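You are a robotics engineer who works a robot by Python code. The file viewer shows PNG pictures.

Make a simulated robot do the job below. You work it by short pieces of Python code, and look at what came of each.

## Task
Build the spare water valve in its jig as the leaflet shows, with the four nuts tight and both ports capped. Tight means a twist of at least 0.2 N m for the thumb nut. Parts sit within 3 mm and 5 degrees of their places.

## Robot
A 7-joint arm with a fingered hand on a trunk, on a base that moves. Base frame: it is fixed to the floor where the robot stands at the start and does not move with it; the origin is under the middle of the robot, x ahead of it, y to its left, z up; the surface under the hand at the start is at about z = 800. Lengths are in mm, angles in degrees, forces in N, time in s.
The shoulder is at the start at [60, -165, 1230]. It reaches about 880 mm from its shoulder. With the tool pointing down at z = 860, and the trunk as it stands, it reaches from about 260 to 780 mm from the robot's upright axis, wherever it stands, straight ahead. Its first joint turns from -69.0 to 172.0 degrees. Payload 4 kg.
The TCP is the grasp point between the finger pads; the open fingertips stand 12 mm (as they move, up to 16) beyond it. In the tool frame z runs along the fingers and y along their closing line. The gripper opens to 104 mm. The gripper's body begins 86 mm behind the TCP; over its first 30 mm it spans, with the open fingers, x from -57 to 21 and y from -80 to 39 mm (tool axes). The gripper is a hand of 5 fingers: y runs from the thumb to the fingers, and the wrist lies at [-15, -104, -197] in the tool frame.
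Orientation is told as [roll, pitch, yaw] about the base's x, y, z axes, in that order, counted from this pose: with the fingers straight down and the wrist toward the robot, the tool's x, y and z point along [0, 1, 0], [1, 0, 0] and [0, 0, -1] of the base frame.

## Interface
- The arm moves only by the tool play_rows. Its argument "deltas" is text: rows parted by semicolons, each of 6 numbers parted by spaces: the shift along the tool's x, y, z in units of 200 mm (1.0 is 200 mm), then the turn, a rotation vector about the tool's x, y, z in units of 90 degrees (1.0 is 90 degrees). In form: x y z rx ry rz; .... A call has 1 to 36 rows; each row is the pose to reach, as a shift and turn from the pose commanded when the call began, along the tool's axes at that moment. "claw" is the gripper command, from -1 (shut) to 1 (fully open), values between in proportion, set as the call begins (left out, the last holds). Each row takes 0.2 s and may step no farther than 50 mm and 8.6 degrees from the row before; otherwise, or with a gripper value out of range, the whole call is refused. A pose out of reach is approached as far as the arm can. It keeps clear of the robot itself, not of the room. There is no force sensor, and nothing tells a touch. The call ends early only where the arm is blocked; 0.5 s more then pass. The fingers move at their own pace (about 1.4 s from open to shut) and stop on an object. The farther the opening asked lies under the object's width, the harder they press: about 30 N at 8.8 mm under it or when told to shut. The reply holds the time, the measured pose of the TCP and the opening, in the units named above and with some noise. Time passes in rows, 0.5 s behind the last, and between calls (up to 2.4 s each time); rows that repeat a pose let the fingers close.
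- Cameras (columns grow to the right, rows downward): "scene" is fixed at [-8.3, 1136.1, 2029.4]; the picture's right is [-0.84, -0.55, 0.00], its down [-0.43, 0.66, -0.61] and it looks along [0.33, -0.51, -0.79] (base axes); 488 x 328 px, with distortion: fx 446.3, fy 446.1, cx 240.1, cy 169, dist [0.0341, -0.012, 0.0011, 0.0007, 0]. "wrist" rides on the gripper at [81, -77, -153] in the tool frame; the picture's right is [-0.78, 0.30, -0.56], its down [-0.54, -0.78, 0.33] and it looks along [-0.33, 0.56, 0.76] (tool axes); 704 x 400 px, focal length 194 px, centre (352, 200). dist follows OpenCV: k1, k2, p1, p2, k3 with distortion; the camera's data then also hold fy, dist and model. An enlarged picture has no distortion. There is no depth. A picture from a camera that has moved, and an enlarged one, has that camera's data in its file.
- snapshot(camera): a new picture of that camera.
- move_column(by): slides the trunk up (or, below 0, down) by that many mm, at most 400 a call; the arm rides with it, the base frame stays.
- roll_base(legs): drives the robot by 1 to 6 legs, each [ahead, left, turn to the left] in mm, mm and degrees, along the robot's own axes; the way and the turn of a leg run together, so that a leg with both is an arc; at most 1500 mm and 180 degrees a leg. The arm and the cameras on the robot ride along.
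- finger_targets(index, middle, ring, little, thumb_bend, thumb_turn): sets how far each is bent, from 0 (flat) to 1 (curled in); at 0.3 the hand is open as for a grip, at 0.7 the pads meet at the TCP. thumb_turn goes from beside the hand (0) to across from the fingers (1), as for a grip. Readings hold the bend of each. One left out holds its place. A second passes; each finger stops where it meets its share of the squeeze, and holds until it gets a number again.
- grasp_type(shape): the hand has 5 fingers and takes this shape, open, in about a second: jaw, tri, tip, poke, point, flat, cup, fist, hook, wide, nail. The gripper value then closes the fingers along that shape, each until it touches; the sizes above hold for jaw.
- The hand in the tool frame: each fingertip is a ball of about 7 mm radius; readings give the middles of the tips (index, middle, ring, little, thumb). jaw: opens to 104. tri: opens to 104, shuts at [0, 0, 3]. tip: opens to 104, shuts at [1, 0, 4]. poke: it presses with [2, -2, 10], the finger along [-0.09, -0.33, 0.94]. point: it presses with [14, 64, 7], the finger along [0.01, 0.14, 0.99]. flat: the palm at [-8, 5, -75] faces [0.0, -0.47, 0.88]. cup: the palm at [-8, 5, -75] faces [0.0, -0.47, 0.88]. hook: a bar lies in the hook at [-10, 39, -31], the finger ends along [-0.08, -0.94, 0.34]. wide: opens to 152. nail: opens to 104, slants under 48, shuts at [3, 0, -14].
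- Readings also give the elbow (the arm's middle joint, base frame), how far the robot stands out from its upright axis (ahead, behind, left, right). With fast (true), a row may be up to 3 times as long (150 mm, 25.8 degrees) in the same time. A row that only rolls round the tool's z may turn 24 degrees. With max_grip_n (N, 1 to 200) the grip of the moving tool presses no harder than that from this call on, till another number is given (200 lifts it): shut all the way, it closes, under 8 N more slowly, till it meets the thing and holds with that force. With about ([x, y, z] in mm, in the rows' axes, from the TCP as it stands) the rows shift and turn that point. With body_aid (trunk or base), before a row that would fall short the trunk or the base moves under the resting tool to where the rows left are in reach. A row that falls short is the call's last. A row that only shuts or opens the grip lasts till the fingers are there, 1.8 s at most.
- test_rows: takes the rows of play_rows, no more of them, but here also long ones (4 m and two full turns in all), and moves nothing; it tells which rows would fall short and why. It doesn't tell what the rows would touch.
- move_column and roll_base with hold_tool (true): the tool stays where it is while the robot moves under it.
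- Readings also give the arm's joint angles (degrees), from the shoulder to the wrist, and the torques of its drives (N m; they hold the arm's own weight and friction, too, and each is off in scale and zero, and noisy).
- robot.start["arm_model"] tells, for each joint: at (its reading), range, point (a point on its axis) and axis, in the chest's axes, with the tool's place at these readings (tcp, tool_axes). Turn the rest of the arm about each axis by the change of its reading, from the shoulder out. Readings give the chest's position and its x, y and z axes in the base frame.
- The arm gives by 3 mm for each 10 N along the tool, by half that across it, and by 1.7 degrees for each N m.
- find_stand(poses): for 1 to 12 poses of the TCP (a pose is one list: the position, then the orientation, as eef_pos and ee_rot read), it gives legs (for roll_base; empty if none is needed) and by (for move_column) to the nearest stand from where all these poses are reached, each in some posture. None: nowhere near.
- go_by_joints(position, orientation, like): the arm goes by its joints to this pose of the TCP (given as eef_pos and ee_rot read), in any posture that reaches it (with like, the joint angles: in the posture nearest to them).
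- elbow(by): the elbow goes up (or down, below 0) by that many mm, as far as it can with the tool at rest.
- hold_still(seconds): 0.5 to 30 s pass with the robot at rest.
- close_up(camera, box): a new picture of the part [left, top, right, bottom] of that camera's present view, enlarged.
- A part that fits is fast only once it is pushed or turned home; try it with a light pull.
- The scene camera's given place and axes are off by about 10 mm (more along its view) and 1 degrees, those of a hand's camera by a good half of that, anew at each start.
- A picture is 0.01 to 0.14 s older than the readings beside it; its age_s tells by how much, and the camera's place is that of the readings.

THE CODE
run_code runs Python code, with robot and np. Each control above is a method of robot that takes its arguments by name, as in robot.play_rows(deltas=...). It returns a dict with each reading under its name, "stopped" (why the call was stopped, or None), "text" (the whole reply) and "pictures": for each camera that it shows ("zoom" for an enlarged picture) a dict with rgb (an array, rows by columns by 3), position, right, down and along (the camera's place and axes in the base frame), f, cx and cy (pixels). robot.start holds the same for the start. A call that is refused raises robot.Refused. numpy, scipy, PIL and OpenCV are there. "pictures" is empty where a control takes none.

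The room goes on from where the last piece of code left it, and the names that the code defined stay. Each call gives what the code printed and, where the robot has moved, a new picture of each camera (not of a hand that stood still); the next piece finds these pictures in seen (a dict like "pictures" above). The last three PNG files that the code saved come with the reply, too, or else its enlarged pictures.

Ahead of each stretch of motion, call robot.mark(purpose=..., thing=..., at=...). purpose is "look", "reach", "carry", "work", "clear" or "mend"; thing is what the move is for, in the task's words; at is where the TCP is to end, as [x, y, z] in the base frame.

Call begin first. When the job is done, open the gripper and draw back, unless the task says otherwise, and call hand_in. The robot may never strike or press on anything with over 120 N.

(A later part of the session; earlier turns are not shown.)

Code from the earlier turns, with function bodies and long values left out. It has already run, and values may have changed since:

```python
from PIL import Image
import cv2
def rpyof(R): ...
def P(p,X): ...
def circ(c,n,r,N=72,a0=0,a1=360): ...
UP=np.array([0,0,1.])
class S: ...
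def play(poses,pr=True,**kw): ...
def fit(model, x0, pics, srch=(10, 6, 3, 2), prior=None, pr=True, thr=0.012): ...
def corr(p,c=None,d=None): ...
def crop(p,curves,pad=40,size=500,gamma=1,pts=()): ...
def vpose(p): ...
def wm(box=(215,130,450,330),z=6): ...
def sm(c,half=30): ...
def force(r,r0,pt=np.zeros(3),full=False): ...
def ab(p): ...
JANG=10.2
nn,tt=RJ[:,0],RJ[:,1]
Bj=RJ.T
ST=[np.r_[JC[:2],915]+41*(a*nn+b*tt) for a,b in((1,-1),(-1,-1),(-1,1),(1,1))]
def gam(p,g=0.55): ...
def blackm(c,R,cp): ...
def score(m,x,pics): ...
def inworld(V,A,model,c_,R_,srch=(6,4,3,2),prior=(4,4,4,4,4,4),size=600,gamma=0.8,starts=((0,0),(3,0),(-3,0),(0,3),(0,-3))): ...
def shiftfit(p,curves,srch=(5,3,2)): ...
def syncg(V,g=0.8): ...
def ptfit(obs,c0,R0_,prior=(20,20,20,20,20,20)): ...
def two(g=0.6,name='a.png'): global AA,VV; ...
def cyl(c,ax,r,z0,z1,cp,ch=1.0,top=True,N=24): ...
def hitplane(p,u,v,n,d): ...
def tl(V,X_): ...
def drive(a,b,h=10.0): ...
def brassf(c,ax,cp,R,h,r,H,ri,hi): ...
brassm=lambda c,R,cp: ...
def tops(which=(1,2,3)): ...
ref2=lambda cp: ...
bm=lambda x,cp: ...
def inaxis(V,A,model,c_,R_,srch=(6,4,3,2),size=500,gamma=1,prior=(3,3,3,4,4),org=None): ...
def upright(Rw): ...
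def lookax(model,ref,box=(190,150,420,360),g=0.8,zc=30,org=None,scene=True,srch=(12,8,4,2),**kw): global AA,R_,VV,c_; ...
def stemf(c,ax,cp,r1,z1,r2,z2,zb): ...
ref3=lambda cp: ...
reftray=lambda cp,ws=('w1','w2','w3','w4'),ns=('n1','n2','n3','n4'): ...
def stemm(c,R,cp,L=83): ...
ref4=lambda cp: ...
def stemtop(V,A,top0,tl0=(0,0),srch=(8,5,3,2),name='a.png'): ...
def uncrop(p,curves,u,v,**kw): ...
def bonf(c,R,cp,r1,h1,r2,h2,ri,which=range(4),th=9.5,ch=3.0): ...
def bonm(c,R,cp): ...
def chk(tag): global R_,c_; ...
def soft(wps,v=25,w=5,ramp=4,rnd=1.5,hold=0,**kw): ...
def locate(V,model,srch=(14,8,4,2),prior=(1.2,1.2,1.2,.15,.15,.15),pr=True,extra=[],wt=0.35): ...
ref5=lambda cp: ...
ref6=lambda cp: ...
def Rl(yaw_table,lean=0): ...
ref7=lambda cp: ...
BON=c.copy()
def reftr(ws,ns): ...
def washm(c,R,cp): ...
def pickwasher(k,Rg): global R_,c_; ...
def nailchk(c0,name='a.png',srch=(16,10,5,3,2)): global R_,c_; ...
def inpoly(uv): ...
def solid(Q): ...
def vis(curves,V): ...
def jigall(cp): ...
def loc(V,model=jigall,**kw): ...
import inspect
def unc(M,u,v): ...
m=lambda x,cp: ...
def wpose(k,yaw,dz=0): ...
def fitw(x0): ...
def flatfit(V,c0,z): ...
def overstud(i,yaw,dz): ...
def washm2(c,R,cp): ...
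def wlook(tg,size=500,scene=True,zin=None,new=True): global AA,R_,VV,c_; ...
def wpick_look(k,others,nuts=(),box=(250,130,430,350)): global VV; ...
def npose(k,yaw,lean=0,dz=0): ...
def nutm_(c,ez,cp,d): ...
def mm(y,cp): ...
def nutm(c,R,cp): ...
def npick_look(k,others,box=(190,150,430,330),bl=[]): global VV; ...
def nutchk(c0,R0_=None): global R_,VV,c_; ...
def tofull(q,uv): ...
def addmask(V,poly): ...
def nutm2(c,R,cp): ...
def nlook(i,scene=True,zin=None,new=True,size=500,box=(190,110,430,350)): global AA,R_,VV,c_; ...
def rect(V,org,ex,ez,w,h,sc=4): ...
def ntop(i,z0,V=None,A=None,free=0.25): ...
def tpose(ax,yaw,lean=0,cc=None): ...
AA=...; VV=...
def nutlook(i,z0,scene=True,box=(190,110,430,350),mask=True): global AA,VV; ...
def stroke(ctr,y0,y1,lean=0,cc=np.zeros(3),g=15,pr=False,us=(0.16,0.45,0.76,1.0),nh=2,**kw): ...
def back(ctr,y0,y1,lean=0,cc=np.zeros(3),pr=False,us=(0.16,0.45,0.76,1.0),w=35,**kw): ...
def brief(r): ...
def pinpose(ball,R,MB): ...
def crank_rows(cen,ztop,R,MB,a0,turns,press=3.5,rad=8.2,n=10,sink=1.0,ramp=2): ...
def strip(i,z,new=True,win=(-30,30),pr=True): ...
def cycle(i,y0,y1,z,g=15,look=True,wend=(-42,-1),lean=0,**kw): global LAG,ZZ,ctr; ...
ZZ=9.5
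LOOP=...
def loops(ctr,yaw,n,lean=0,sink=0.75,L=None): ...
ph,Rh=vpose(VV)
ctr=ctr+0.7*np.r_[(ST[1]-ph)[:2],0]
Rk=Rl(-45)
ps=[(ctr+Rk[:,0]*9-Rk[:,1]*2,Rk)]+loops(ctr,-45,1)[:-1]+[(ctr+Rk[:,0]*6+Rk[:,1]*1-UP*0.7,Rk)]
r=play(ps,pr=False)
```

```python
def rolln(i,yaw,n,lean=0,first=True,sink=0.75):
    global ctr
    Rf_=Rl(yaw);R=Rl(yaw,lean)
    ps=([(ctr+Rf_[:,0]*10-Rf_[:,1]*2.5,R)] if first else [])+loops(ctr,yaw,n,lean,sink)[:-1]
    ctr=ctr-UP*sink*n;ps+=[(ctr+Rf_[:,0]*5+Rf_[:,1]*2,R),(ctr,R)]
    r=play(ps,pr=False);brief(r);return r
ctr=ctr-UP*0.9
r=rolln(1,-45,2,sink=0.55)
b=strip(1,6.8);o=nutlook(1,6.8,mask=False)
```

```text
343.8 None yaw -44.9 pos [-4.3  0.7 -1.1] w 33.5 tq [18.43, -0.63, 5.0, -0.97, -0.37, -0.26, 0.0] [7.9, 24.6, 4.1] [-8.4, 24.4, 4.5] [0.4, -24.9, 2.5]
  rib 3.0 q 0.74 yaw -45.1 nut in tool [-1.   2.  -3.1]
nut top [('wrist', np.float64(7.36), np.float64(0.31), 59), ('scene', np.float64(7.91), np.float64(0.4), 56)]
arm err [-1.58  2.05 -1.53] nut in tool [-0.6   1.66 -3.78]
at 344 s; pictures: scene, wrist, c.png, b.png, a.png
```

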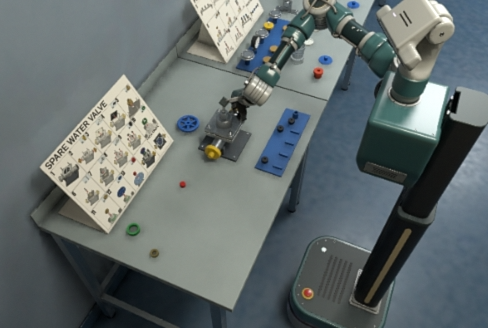

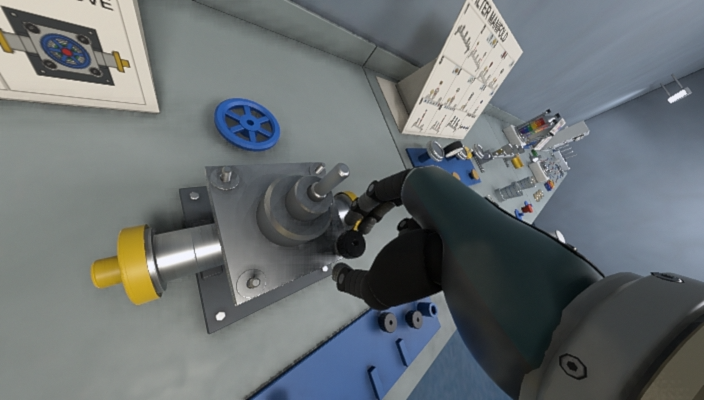

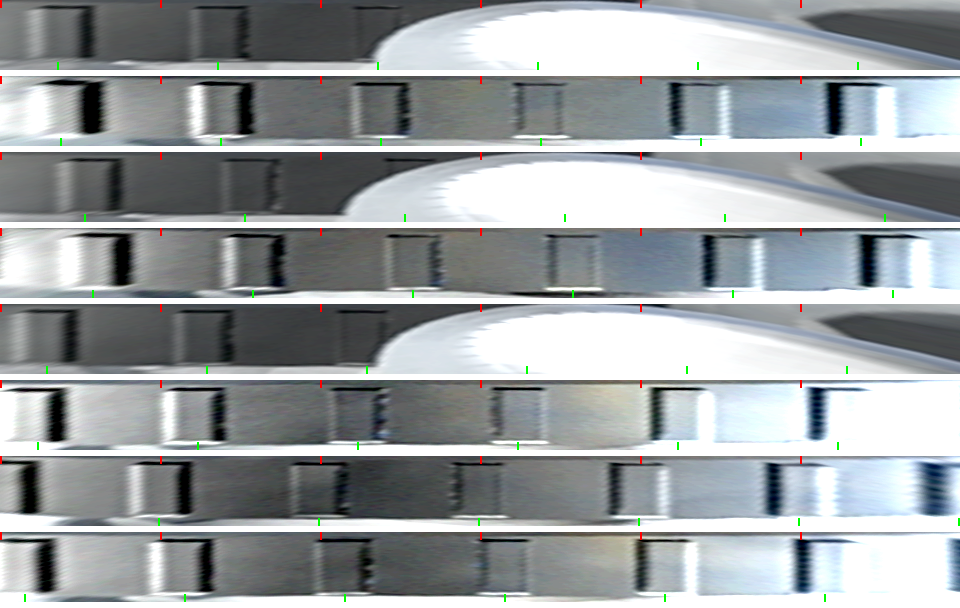

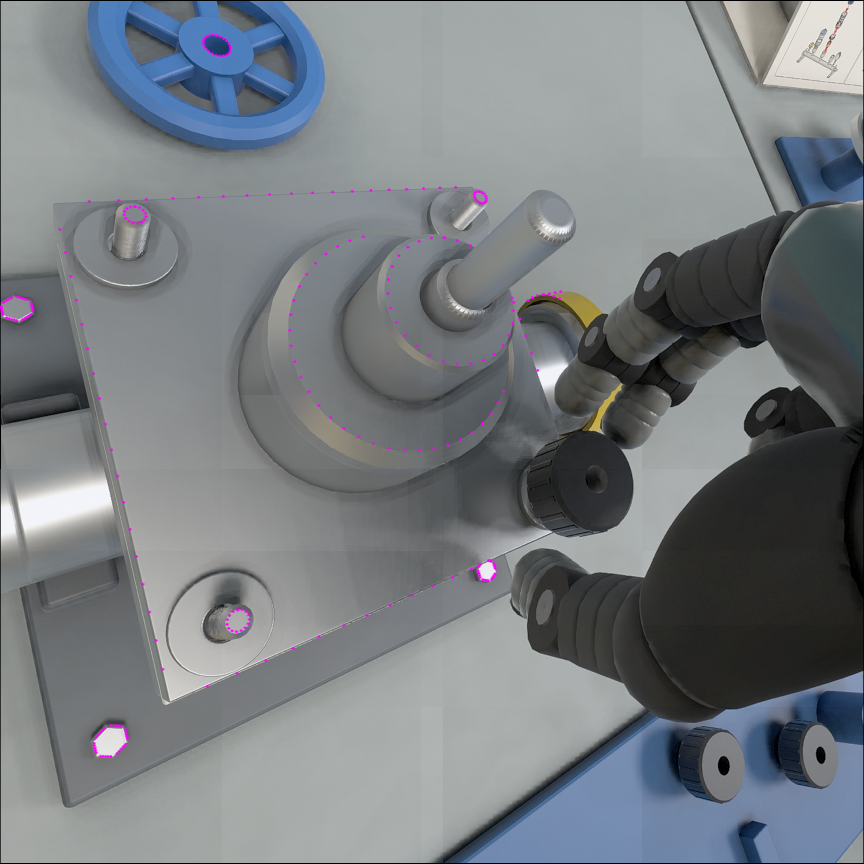

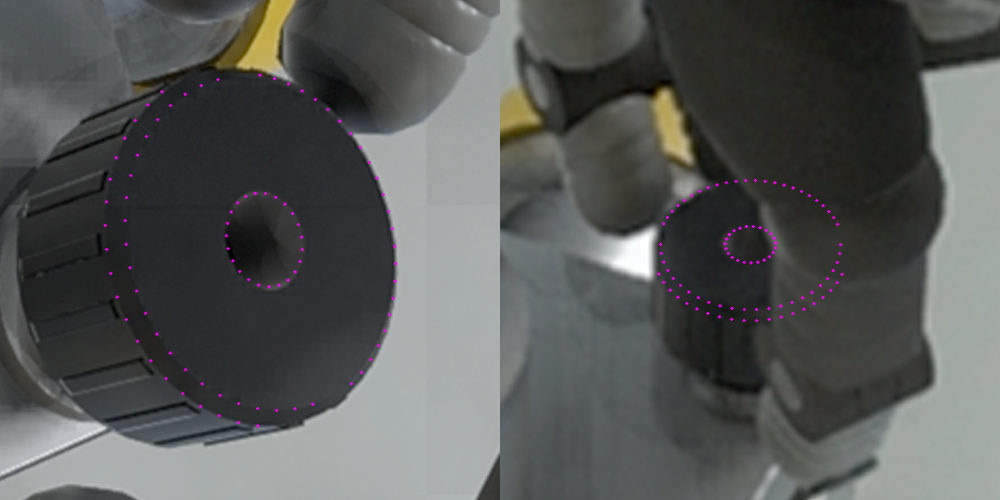

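```python
ph,Rh=vpose(VV);ctr=ctr+0.6*np.r_[(ST[1]-ph)[:2],0]+UP*0.6;Rk=Rl(-45)
r=play([(ctr,Rk)],pr=False,claw=-1,max_grip_n=15)
r=play([(ctr,Rk)]*2,pr=False);brief(r);r0=r;a=strip(1,7.4,win=(-42,10))
r=play([(ctr,Rl(-51)),(ctr,Rl(-57))],pr=False);brief(r);b=strip(1,7.4,win=(-42,10));print('nut turned',(a-b+3)%20-3,force(r,r0,full=True))
```

```text
345.9 None yaw -44.9 pos [-2.3  2.7 -1.6] w 17.2 tq [20.44, -0.73, 5.56, -1.8, -0.81, -0.54, 0.07] [8.4, 14.2, 3.9] [-9.9, 15.1, 3.0] [0.8, -17.0, 3.2]
  rib 3.1 q 0.73 yaw -45.0 nut in tool [-0.5  0.3 -4.2]
346.8 None yaw -56.6 pos [-2.   2.9 -1.3] w 17.0 tq [20.72, 0.25, 5.38, -1.42, -0.55, -1.02, -0.01] [8.4, 14.2, 3.9] [-9.9, 15.1, 3.0] [-0.8, -16.7, 3.0]
  rib 15.9 q 0.76 yaw -56.7 nut in tool [-1.   0.6 -3.2]
nut turned 7.199999999999999 (array([-2.19, -3.13,  2.41]), array([ 0.34, -0.02,  0.16]))
at 347 s; pictures: scene, wrist, c.png
```

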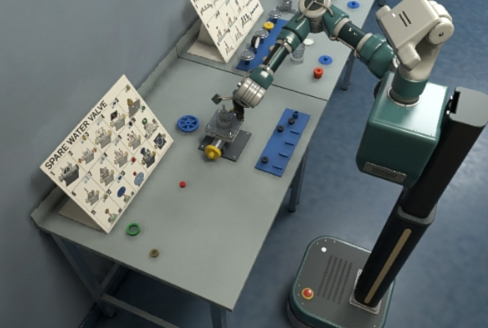

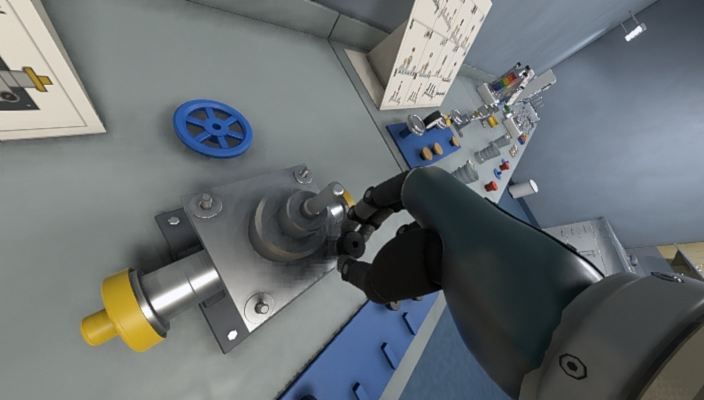

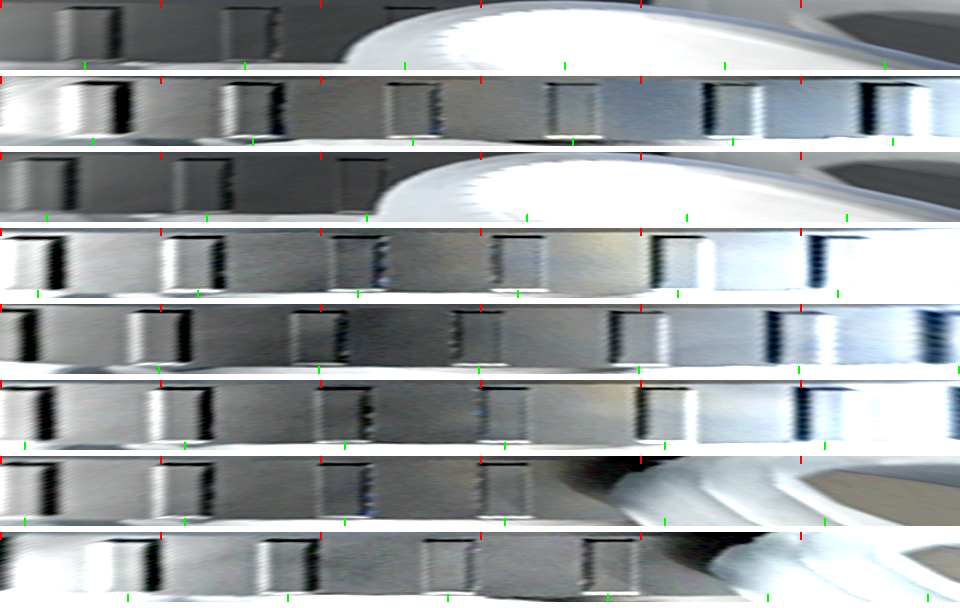

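```python
for y_ in (-73,-89):
    a=b;y0_=rpyof(S.R)[2]-JANG
    r=play([(ctr,Rl((y0_+y_)/2)),(ctr,Rl(y_))],pr=False);brief(r);b=strip(1,7.4,win=(-42,0));print('nut turned',(a-b+2)%20-2,force(r,r0,full=True))
```

```text
347.6 None yaw -72.6 pos [-2.6  2.4 -1. ] w 15.8 tq [20.61, -0.04, 5.02, -1.24, -0.18, -1.31, 0.02] [8.4, 14.2, 3.9] [-9.1, 15.2, 4.9] [1.0, -16.4, 2.9]
  rib 18.2 q 0.75 yaw -72.9 nut in tool [ 0.1  0.2 -3.5]
nut turned 17.700000000000003 (array([-3.37, -2.62,  2.23]), array([ 0.07,  0.03, -0.08]))
348.3 None yaw -88.8 pos [-2.6  2.3 -1.2] w 15.4 tq [20.21, 0.27, 4.62, -1.32, -0.13, -1.17, 0.05] [8.4, 14.2, 3.9] [-8.8, 13.7, 4.3] [0.8, -16.3, 2.9]
  rib 0.9 q 0.41 yaw -88.9 nut in tool [-0.3  0.3 -3.1]
nut turned 17.3 (array([-3.46, -3.55,  0.9 ]), array([ 0.33, -0.01, -0.04]))
at 348 s; pictures: scene, wrist, c.png
```

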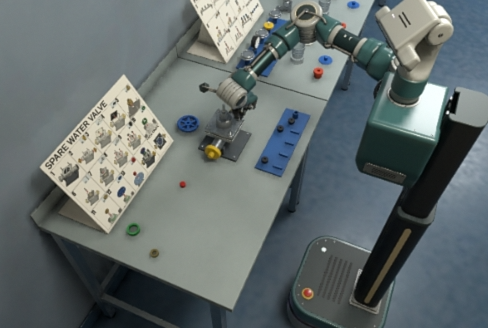

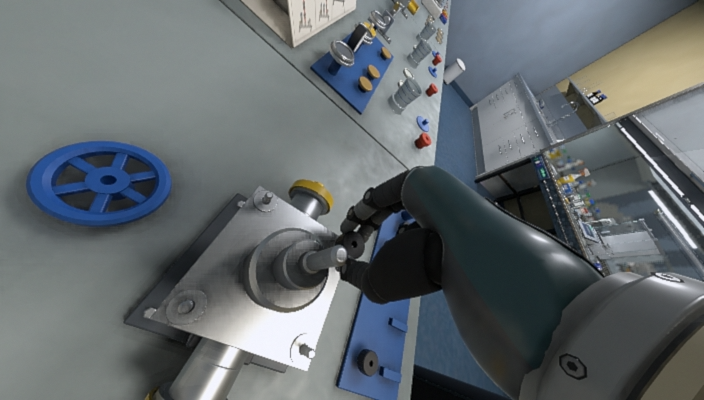

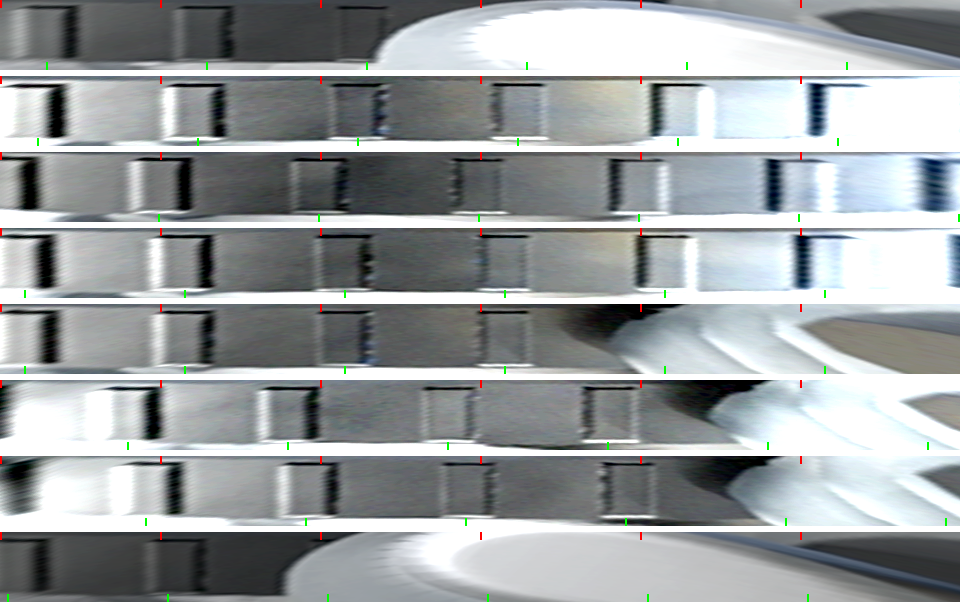

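```python
r=back(ctr,-16,-89);brief(r);a=strip(1,7.3);o=nutlook(1,7.3,mask=False)
Image.fromarray(crop(AA,[circ(ST[1]-UP*5,UP,14,8)],size=800,pad=20)).save('b.png')
```

```text
350.7 None yaw -15.4 pos [-2.5  1.3  1. ] w 34.7 tq [17.03, -0.79, 4.99, -0.96, -0.42, 0.03, 0.03] [9.2, 25.3, 3.8] [-9.8, 24.9, 3.1] [0.4, -25.7, 2.9]
  rib 2.2 q 0.76 yaw -15.6 nut in tool [-0.3  0.2 -2.1]
nut top [('wrist', np.float64(7.61), np.float64(0.43), 58), ('scene', np.float64(7.83), np.float64(0.21), 55)]
arm err [-1.49  1.79  0.06] nut in tool [-0.32  0.3  -1.85]
at 351 s; pictures: scene, wrist, c.png, a.png, b.png
```

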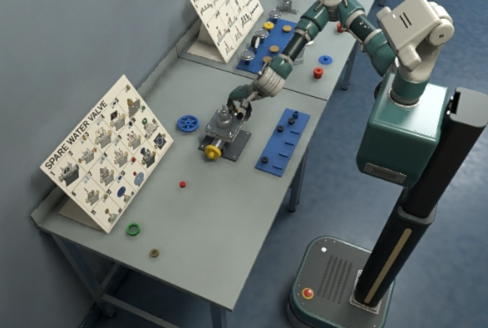

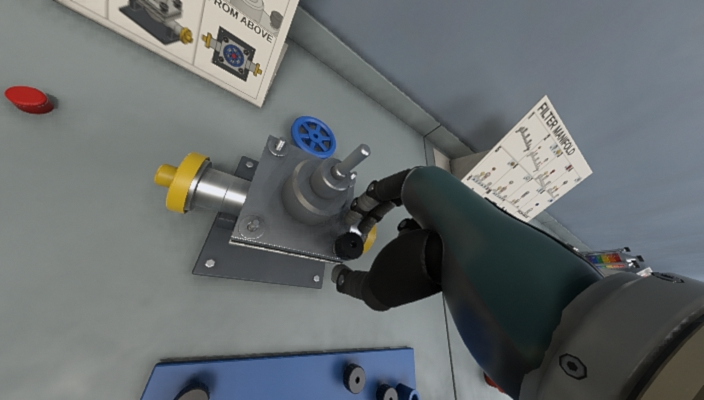

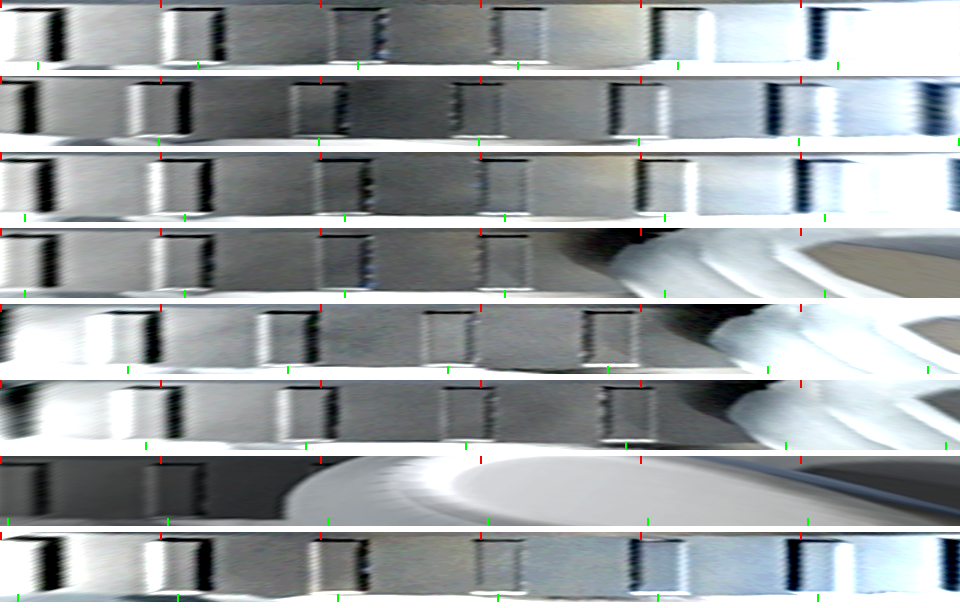

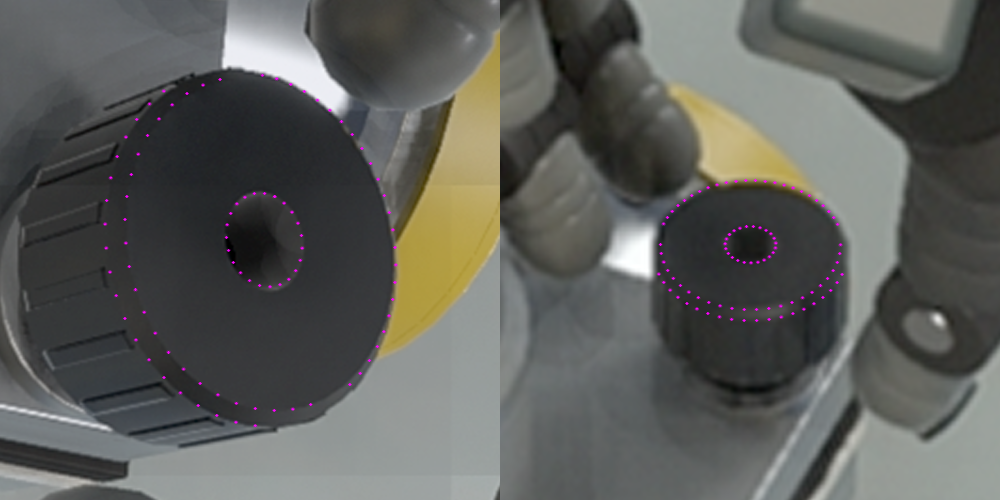

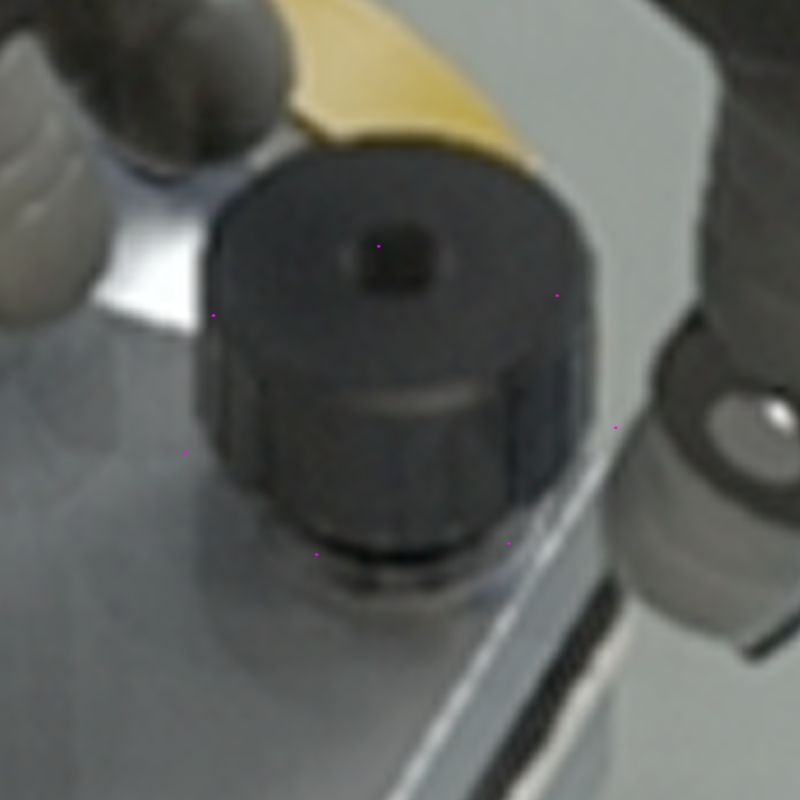

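```python
ctr=np.r_[(ST[1]+1.3*nn-1.3*tt)[:2],920.6];Rk=Rl(-45)
def hp(h,yaw=-45,lean=0): Rf_=Rl(yaw);return (ctr+Rf_[:,0]*h[0]+Rf_[:,1]*h[1],Rl(yaw,lean))
r=play([(ctr,Rl(-24)),(ctr,Rl(-32)),hp((3,0),-39),hp((9,-2))],pr=False);brief(r);r0=r;b=strip(1,7.8)
for seg in ([(11,-9),(10.5,-14.2)],[(6,-14.5),(2,-14.5)],[(-4,-14.5),(-10,-14.5)],[(-15.5,-16.6),(-18.5,-20.4)]):
    a=b;r=play([hp(h) for h in seg],pr=False);brief(r);b=strip(1,7.7,win=(-42,15));print(seg[-1],'turned mod 20',round((a-b)%20,1),'F tool',(Rk.T@force(r,r0)).round(1))
```

```text
352.0 None yaw -44.9 pos [-3.   0.7 -2.2] w 34.7 tq [18.56, -0.23, 4.61, -1.16, -0.49, -0.13, 0.01] [9.2, 25.3, 3.8] [-9.8, 24.9, 3.1] [0.4, -25.7, 2.9]
  rib 2.1 q 0.72 yaw -45.1 nut in tool [-8.4  2.2 -4.1]
352.8 None yaw -44.9 pos [ 1.2  0.  -1.1] w 35.5 tq [17.87, -2.21, 5.18, 0.44, -0.03, 0.06, 0.01] [9.2, 25.3, 3.8] [-9.2, 29.4, 4.7] [0.4, -25.7, 2.9]
  rib 2.0 q 0.7 yaw -45.0 nut in tool [-10.9  11.7  -3.8]
(10.5, -14.2) turned mod 20 0.1 F tool [-0.8 -3.7 -1.6]
353.7 None yaw -44.8 pos [-0.8  0.3 -0.5] w 35.3 tq [18.09, -2.36, 5.52, 1.23, 0.24, 0.28, -0.01] [9.2, 25.3, 3.8] [-9.0, 27.3, 5.3] [0.4, -25.7, 2.9]
  rib 8.2 q 0.71 yaw -45.0 nut in tool [-2.8 11.6 -2.7]
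(2, -14.5) turned mod 20 13.8 F tool [-1.1 -5.8 -2.5]
354.6 None yaw -44.9 pos [ 0.8 -0.6  0. ] w 34.8 tq [17.18, -2.25, 5.08, 0.95, 0.23, 0.27, -0.09] [9.0, 28.7, 4.0] [-9.0, 16.2, 0.7] [0.4, -25.7, 2.9]
  rib 0.8 q 0.68 yaw -45.0 nut in tool [ 9.5 11.9 -2.4]
(-10, -14.5) turned mod 20 7.4 F tool [-1.1 -5.1 -1.1]
355.5 None yaw -45.4 pos [-0.1 -4.1 -0.6] w 34.6 tq [17.76, -4.8, 6.82, 0.72, -0.47, 1.42, 0.05] [7.2, 22.3, 4.0] [-8.6, 23.8, 3.5] [0.4, -25.7, 2.9]
  rib 12.9 q 0.47 yaw -45.7 nut in tool [23.  16.4 -3.4]
(-18.5, -20.4) turned mod 20 7.9 F tool [ 4.8 -6.2 -0.5]
at 356 s; pictures: scene, wrist, c.png
```

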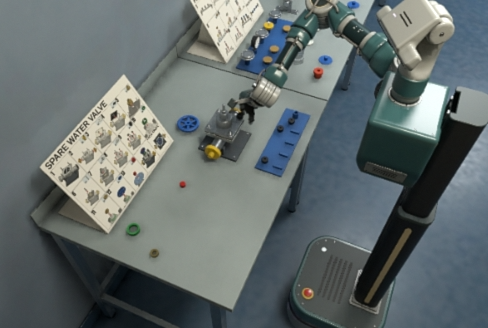

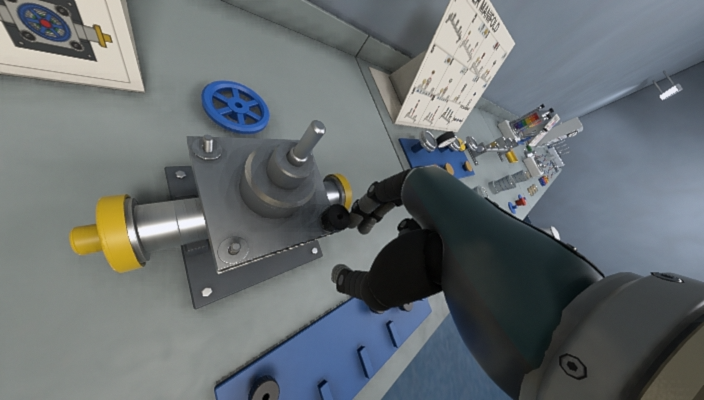

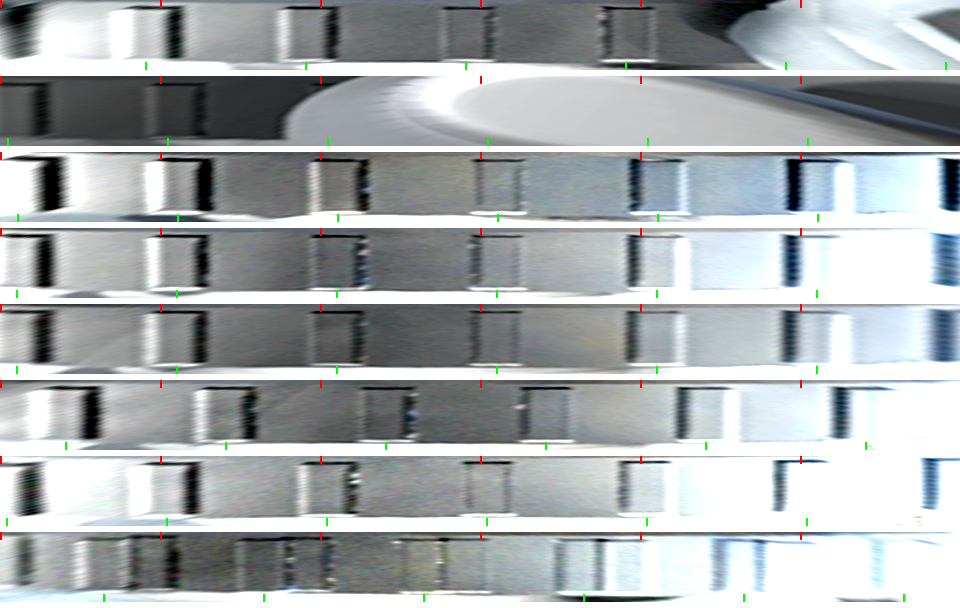

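```python
for seg in ([(-24,-10),(-21,2),(-16,12)],[(-9.5,18.7)],[(-4.5,15.5),(1.3,15)],[(6.3,17.4),(9.3,21.2)],[(16,12),(13,2)]):
    a=b;r=play([hp(h) for h in seg],pr=False);brief(r);b=strip(1,7.3,win=(-42,0));print(seg[-1],'turned mod 20',round((a-b)%20,1),'F tool',(Rk.T@force(r,r0)).round(1))
o=nutlook(1,7.2,mask=False)
```

```text
357.5 None yaw -44.8 pos [-1.7  2.5 -1.6] w 34.4 tq [17.95, -1.37, 4.86, -0.69, -0.5, -0.3, 0.08] [8.8, 24.4, 4.0] [-9.1, 25.1, 4.0] [0.4, -25.7, 2.9]
  rib 12.7 q 0.66 yaw -45.1 nut in tool [ 15.5 -11.1  -3.7]
(-16, 12) turned mod 20 0.2 F tool [-0.5 -0.6 -1.2]
358.1 None yaw -44.5 pos [-4.4  1.9 -1. ] w 35.5 tq [19.18, -0.61, 5.37, -2.41, -0.93, 0.06, 0.16] [8.8, 24.4, 4.0] [-9.1, 25.1, 4.0] [-3.0, -29.2, 3.9]
  rib 12.7 q 0.69 yaw -44.8 nut in tool [ 10.2 -16.3  -3. ]
(-9.5, 18.7) turned mod 20 0.0 F tool [2.3 1.7 0.2]
359.0 None yaw -44.5 pos [-4.2  3.3 -1.4] w 35.8 tq [19.88, 0.37, 4.96, -3.42, -1.21, -0.45, 0.19] [8.8, 24.4, 4.0] [-9.1, 25.1, 4.0] [1.3, -29.1, 3.9]
  rib 14.9 q 0.37 yaw -44.7 nut in tool [ -1.8 -10.8  -3.3]
(1.3, 15) turned mod 20 17.8 F tool [ 1.4  4.2 -0.4]
360.2 None yaw -44.6 pos [-1.8  5.2 -2.4] w 35.0 tq [19.69, 3.37, 3.12, -2.94, -0.6, -1.94, -0.2] [8.8, 24.4, 4.0] [-9.1, 25.1, 4.0] [3.5, -24.3, 3.2]
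  rib 8.0 q 0.32 yaw -44.9 nut in tool [-11.6 -18.7  -4.2]
(9.3, 21.2) turned mod 20 6.9 F tool [-6.4  4.4 -3.1]
361.7 None yaw -44.9 pos [-2.1  0.4 -0.5] w 35.0 tq [18.59, -1.17, 5.15, -1.35, -0.37, -0.23, -0.01] [8.8, 24.4, 4.0] [-9.1, 25.1, 4.0] [-5.2, -24.8, 2.4]
  rib 5.6 q 0.66 yaw -45.0 nut in tool [-11.9  -3.1  -3.6]
(13, 2) turned mod 20 2.4 F tool [-0.5 -0.8 -1.4]
nut top [('wrist', np.float64(7.07), np.float64(0.24), 71), ('scene', np.float64(6.16), np.float64(0.76), 32)]
arm err [-1.22  0.05 -1.67] nut in tool [-12.18  -2.93  -3.1 ]
at 362 s; pictures: scene, wrist, c.png, b.png, a.png
```

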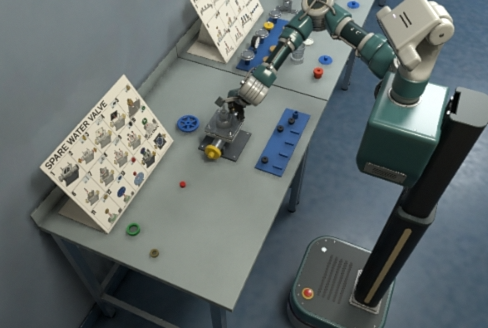

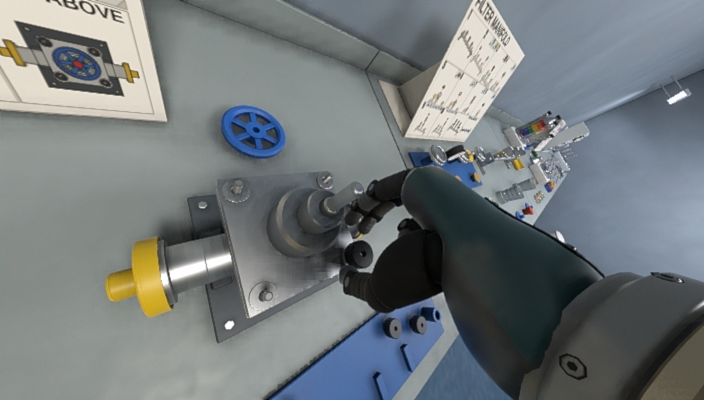

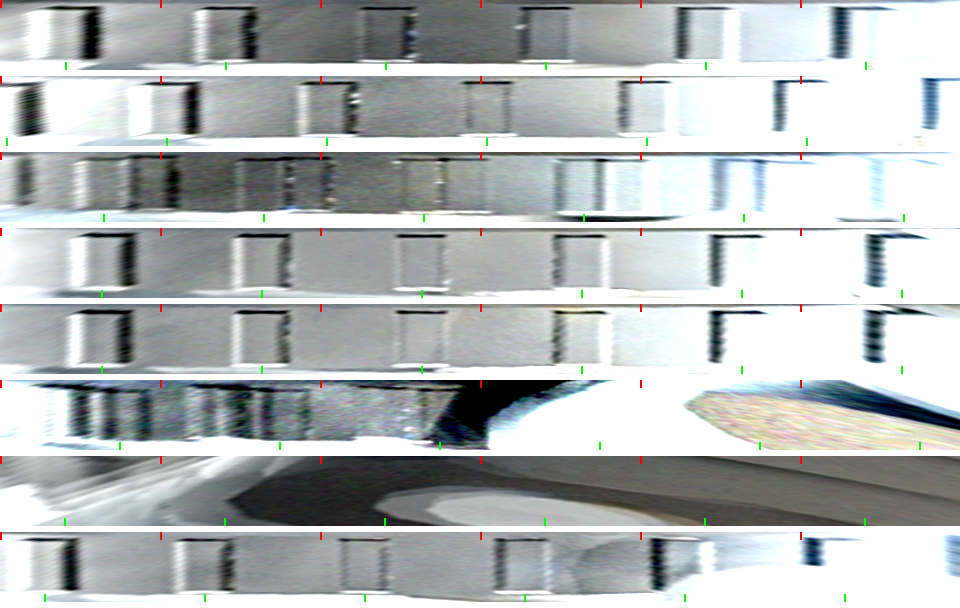

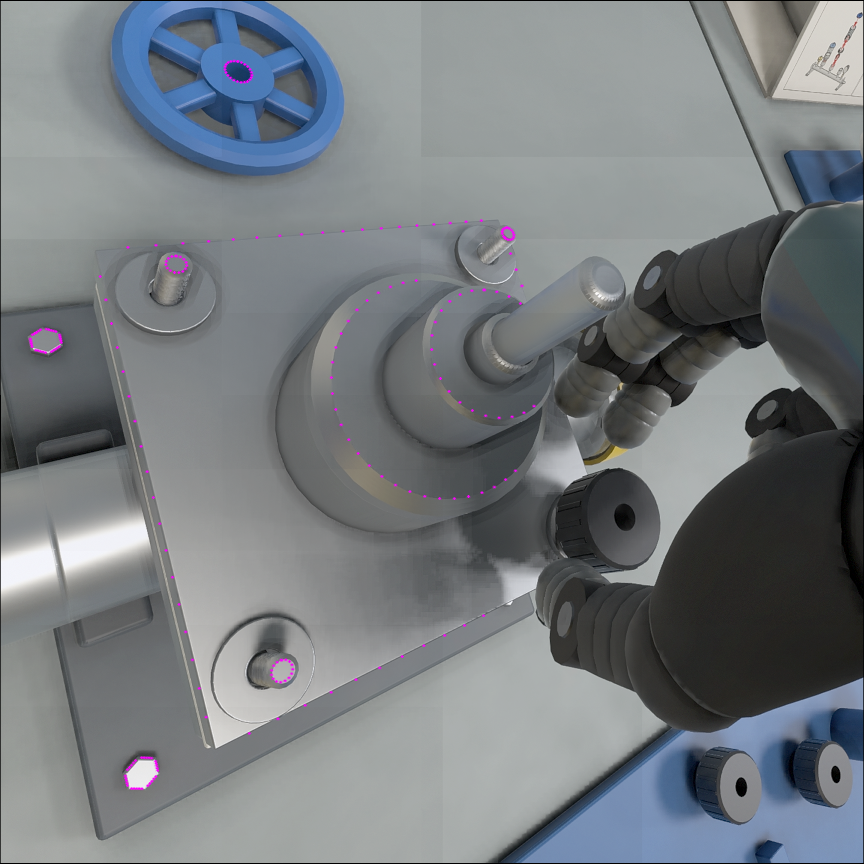

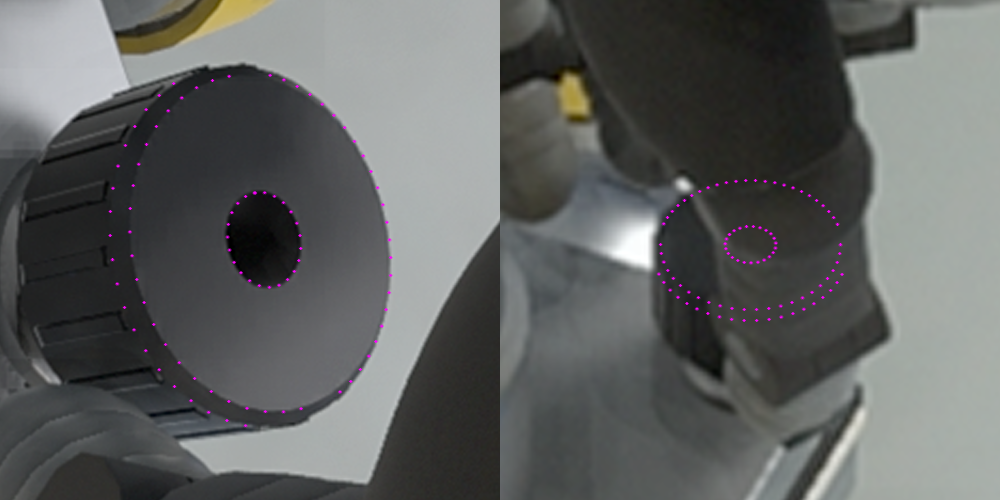

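```python
ctr=np.r_[(ST[1]+1.3*nn-1.3*tt)[:2],920.2]
r=play([hp((5,0),-41),(ctr,Rl(-33)),(ctr,Rl(-24.5)),(ctr,Rl(-17))],pr=False);brief(r);r0=r
a=strip(1,7.2);o=nutlook(1,7.2,mask=False)
Image.fromarray(crop(AA,[circ(ST[1]-UP*5,UP,14,8)],size=800,pad=20)).save('b.png')
```

```text
363.1 None yaw -16.4 pos [-3.   0.5 -0.8] w 35.5 tq [17.27, -0.99, 4.97, -0.58, -0.53, 0.03, 0.08] [8.8, 24.4, 4.0] [-9.1, 25.1, 4.0] [-0.5, -25.6, 3.1]
  rib 5.7 q 0.76 yaw -16.5 nut in tool [ 0.3  0.1 -2.8]
nut top [('wrist', np.float64(7.04), np.float64(0.42), 65), ('scene', np.float64(7.12), np.float64(0.23), 63)]
arm err [-1.55  1.   -0.91] nut in tool [ 0.36  0.16 -2.75]
at 363 s; pictures: scene, wrist, c.png, a.png, b.png
```

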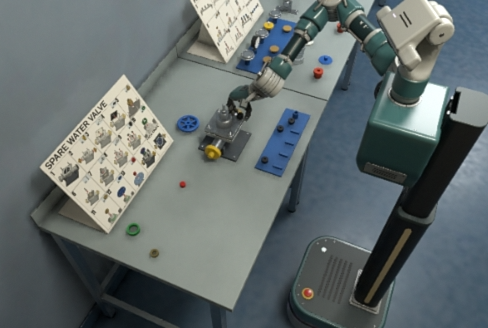

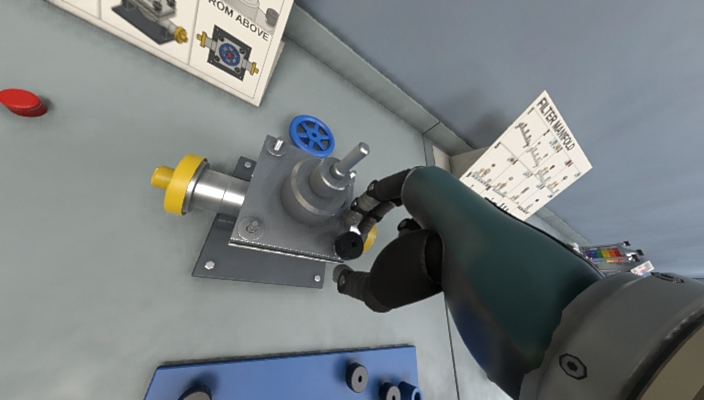

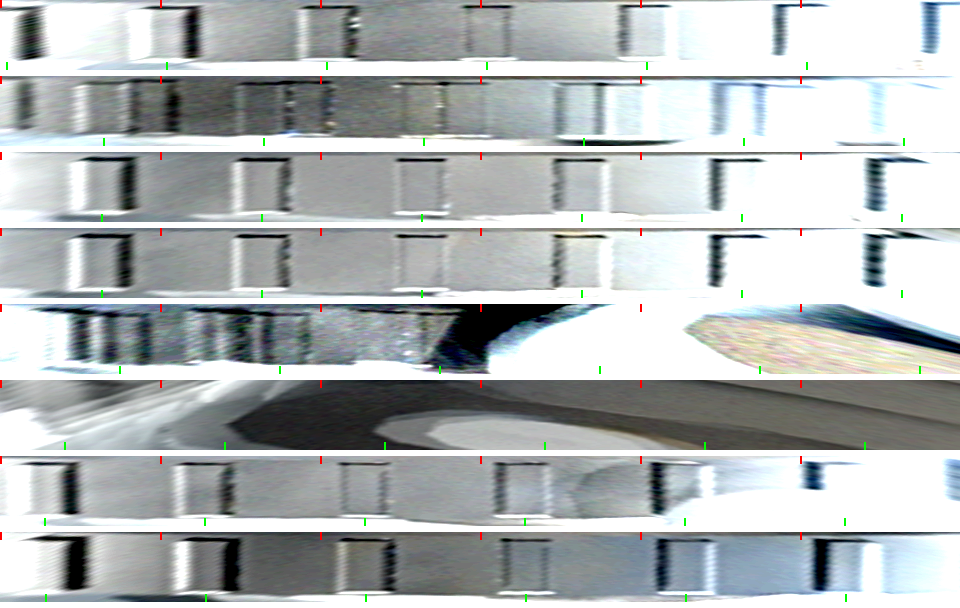

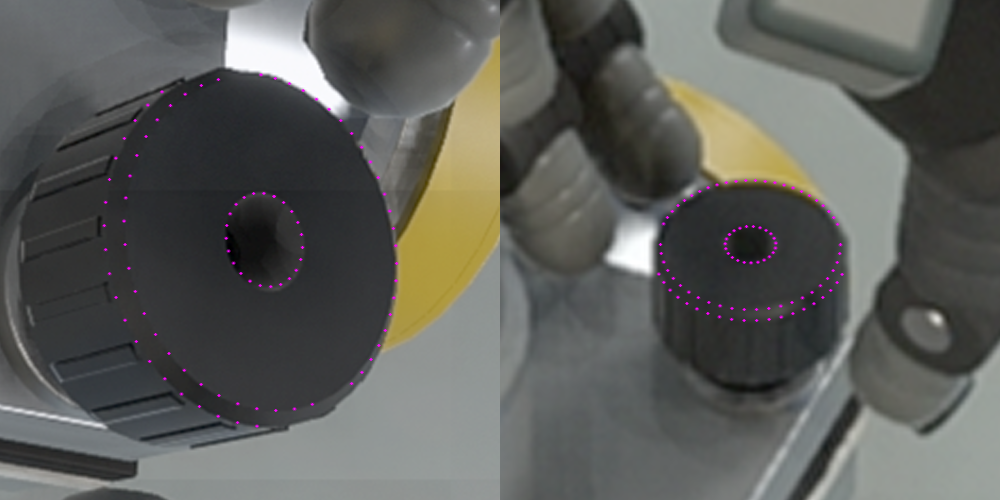

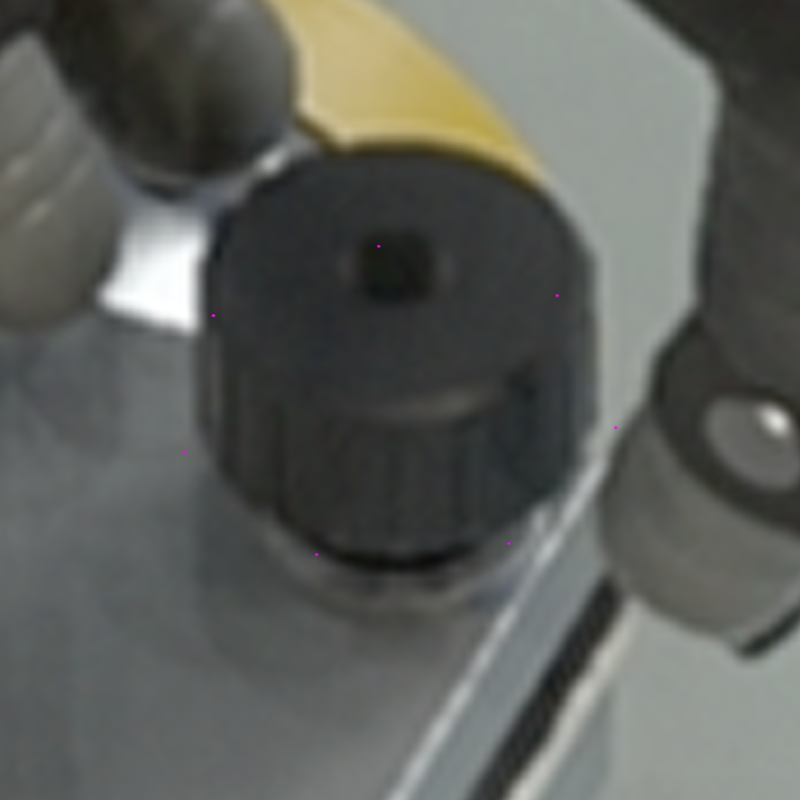

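```python
def tighten(i,y0,y1,z,g=25,n=4,lean=0,cc=np.zeros(3),stall=9):
    r=play([tpose(ctr,y0,lean,cc)],pr=False,claw=-1,max_grip_n=g);brief(r);r0=r;b=strip(i,z,win=(-42,10),pr=False);tot=0;ys=np.linspace(y0,y1,n+1)
    for k in range(1,n+1):
        a=b;d=ys[k-1]-ys[k]
        r=play([tpose(ctr,ys[k]+d*u,lean,cc) for u in((0.5,0) if lean==0 and not cc.any() or d<17 else (0.67,0.33,0))],pr=False);brief(r);b=strip(i,z,win=(-42,0));t=(a-b+0.5)%20-0.5;tot+=t
        print('  hand',round(d,1),'nut',round(t,1),'wrench',[v.round(2) for v in force(r,r0,full=True)])
        if r['stopped'] or t<stall: break
    return r
r=tighten(1,-17,-81,7.0)
```

```text
364.4 None yaw -16.7 pos [-3.4  0.1 -0.9] w 18.1 tq [17.37, -1.62, 5.06, -0.47, -0.56, 0.05, 0.06] [7.7, 15.3, 3.8] [-9.0, 14.1, 4.2] [-0.2, -17.2, 3.0]
365.3 None yaw -32.5 pos [-2.7  0.7 -2. ] w 16.3 tq [19.04, -1.33, 5.39, -1.51, -0.55, 0.22, 0.08] [9.5, 15.8, 4.5] [-9.8, 13.0, 3.4] [-1.5, -16.7, 3.1]
  rib 15.9 q 0.76 yaw -32.6 nut in tool [ 1.   0.6 -3.6]
  hand 16.0 nut 9.9 wrench [array([ 3.47, -0.42,  1.53]), array([0.26, 0.87, 0.02])]
366.2 None yaw -48.6 pos [-2.7  1.  -1.9] w 15.3 tq [19.96, -1.48, 5.92, -2.63, -1.03, 0.09, 0.22] [8.9, 14.7, 4.6] [-9.8, 13.0, 3.4] [-3.8, -16.4, 1.6]
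  rib 19.3 q 0.74 yaw -48.7 nut in tool [ 1.5 -0.1 -4.3]
  hand 16.0 nut 16.6 wrench [array([6.64, 2.  , 1.66]), array([-0.24,  0.96, -0.46])]
367.1 None yaw -64.5 pos [-3.1  1.1 -2. ] w 15.2 tq [20.9, -0.77, 5.69, -2.06, -1.05, 0.14, 0.19] [8.9, 14.7, 4.6] [-9.8, 13.0, 3.4] [-1.9, -16.2, 2.1]
  rib 1.5 q 0.77 yaw -64.7 nut in tool [ 1.6  0.2 -3.9]
  hand 16.0 nut 17.8 wrench [array([ 4.52, -1.5 ,  3.27]), array([ 0.58,  0.63, -0.08])]
368.0 None yaw -80.6 pos [-4.5  2.5 -1. ] w 15.3 tq [22.09, -0.85, 5.43, -2.66, -0.85, -0.07, 0.14] [8.9, 14.7, 4.6] [-9.8, 13.0, 3.4] [1.7, -16.4, 3.1]
  rib 10.9 q 0.53 yaw -80.7 nut in tool [ 1.1  0.6 -2.7]
  hand 16.0 nut 10.6 wrench [array([ 6.52, -0.36,  3.86]), array([ 0.22,  1.17, -0.53])]
at 368 s; pictures: scene, wrist, c.png
```

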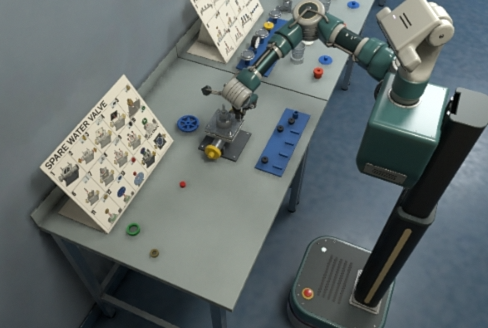

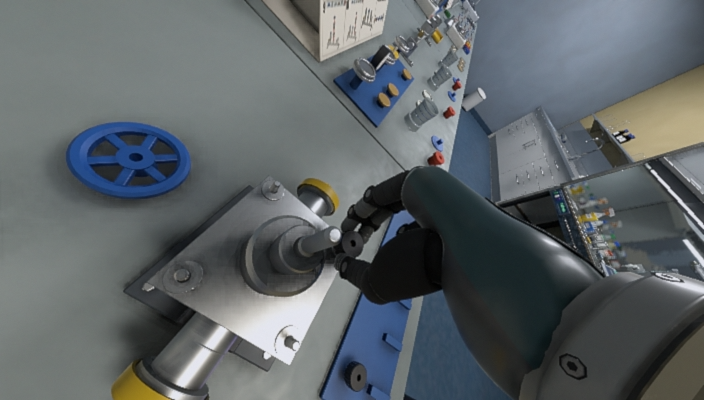

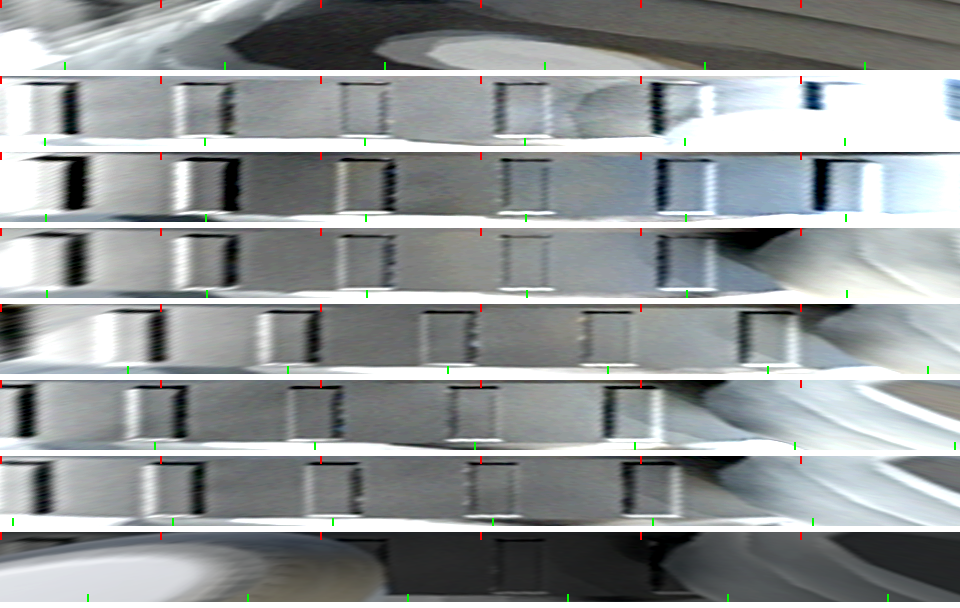

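```python
src=inspect.getsource(strip).replace("w=(th-a>win[0])&(th-a<win[1])","w=(th-a>win[0])&(th-a<win[1])&~hidden(Q[35],cp)")
def hidden(Qs,cp):
    d=cp-Qs;d/=np.linalg.norm(d,axis=1)[:,None];T=Qs[:,None]+np.arange(3,170,1.5)[None,:,None]*d[:,None];r_=np.hypot(T[...,0]-BON[0],T[...,1]-BON[1]);z=T[...,2]
    return ((r_<6.0)&(z<991)|(r_<7.5)&(z<964)|(r_<15.5)&(z<955)|(r_<28)&(z<932)).any(1)
exec(src)
def tighten(i,y0,y1,z,g=25,n=4,lean=0,cc=np.zeros(3),stall=9,win=(-45,22)):
    r=play([tpose(ctr,y0,lean,cc)],pr=False,claw=-1,max_grip_n=g);brief(r);r0=r;b=strip(i,z,win=win,pr=False);tot=0;ys=np.linspace(y0,y1,n+1)
    for k in range(1,n+1):
        a=b;d=ys[k-1]-ys[k]
        r=play([tpose(ctr,ys[k]+d*u,lean,cc) for u in (0.5,0)],pr=False);brief(r);b=strip(i,z,win=win);t=(a-b+0.5)%20-0.5;tot+=t
        print('  hand',round(d,1),'nut',round(t,1),'wrench',[v.round(2) for v in force(r,r0,full=True)])
        if r['stopped'] or t<(stall if k>1 else 3): break
    return r
ctr=ctr+0.7*nn-0.3*tt
r=back(ctr,-17,-81,fast=True);brief(r);a=strip(1,7.0);o=nutlook(1,7.0,mask=False)
r=tighten(1,-17,-81,6.9)
```

```text
370.3 None yaw -16.2 pos [-2.6  2.4  0.2] w 36.2 tq [17.12, -0.93, 5.15, -0.65, -0.55, 0.05, 0.05] [9.5, 23.9, 3.8] [-9.4, 24.9, 3.8] [-0.4, -25.1, 2.9]
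  rib 5.6 q 0.74 yaw -16.4 nut in tool [ 0.1 -0.5 -1.5]
Traceback (most recent call last):
  File "code180", line 16, in <module>
    r=back(ctr,-17,-81,fast=True);brief(r);a=strip(1,7.0);o=nutlook(1,7.0,mask=False)
                                             ~~~~~^^^^^^^
AttributeError: 'function' object has no attribute 'all'
at 370 s; pictures: scene, wrist, 2412_zoom.png, 2413_zoom.png, 2414_zoom.png
```

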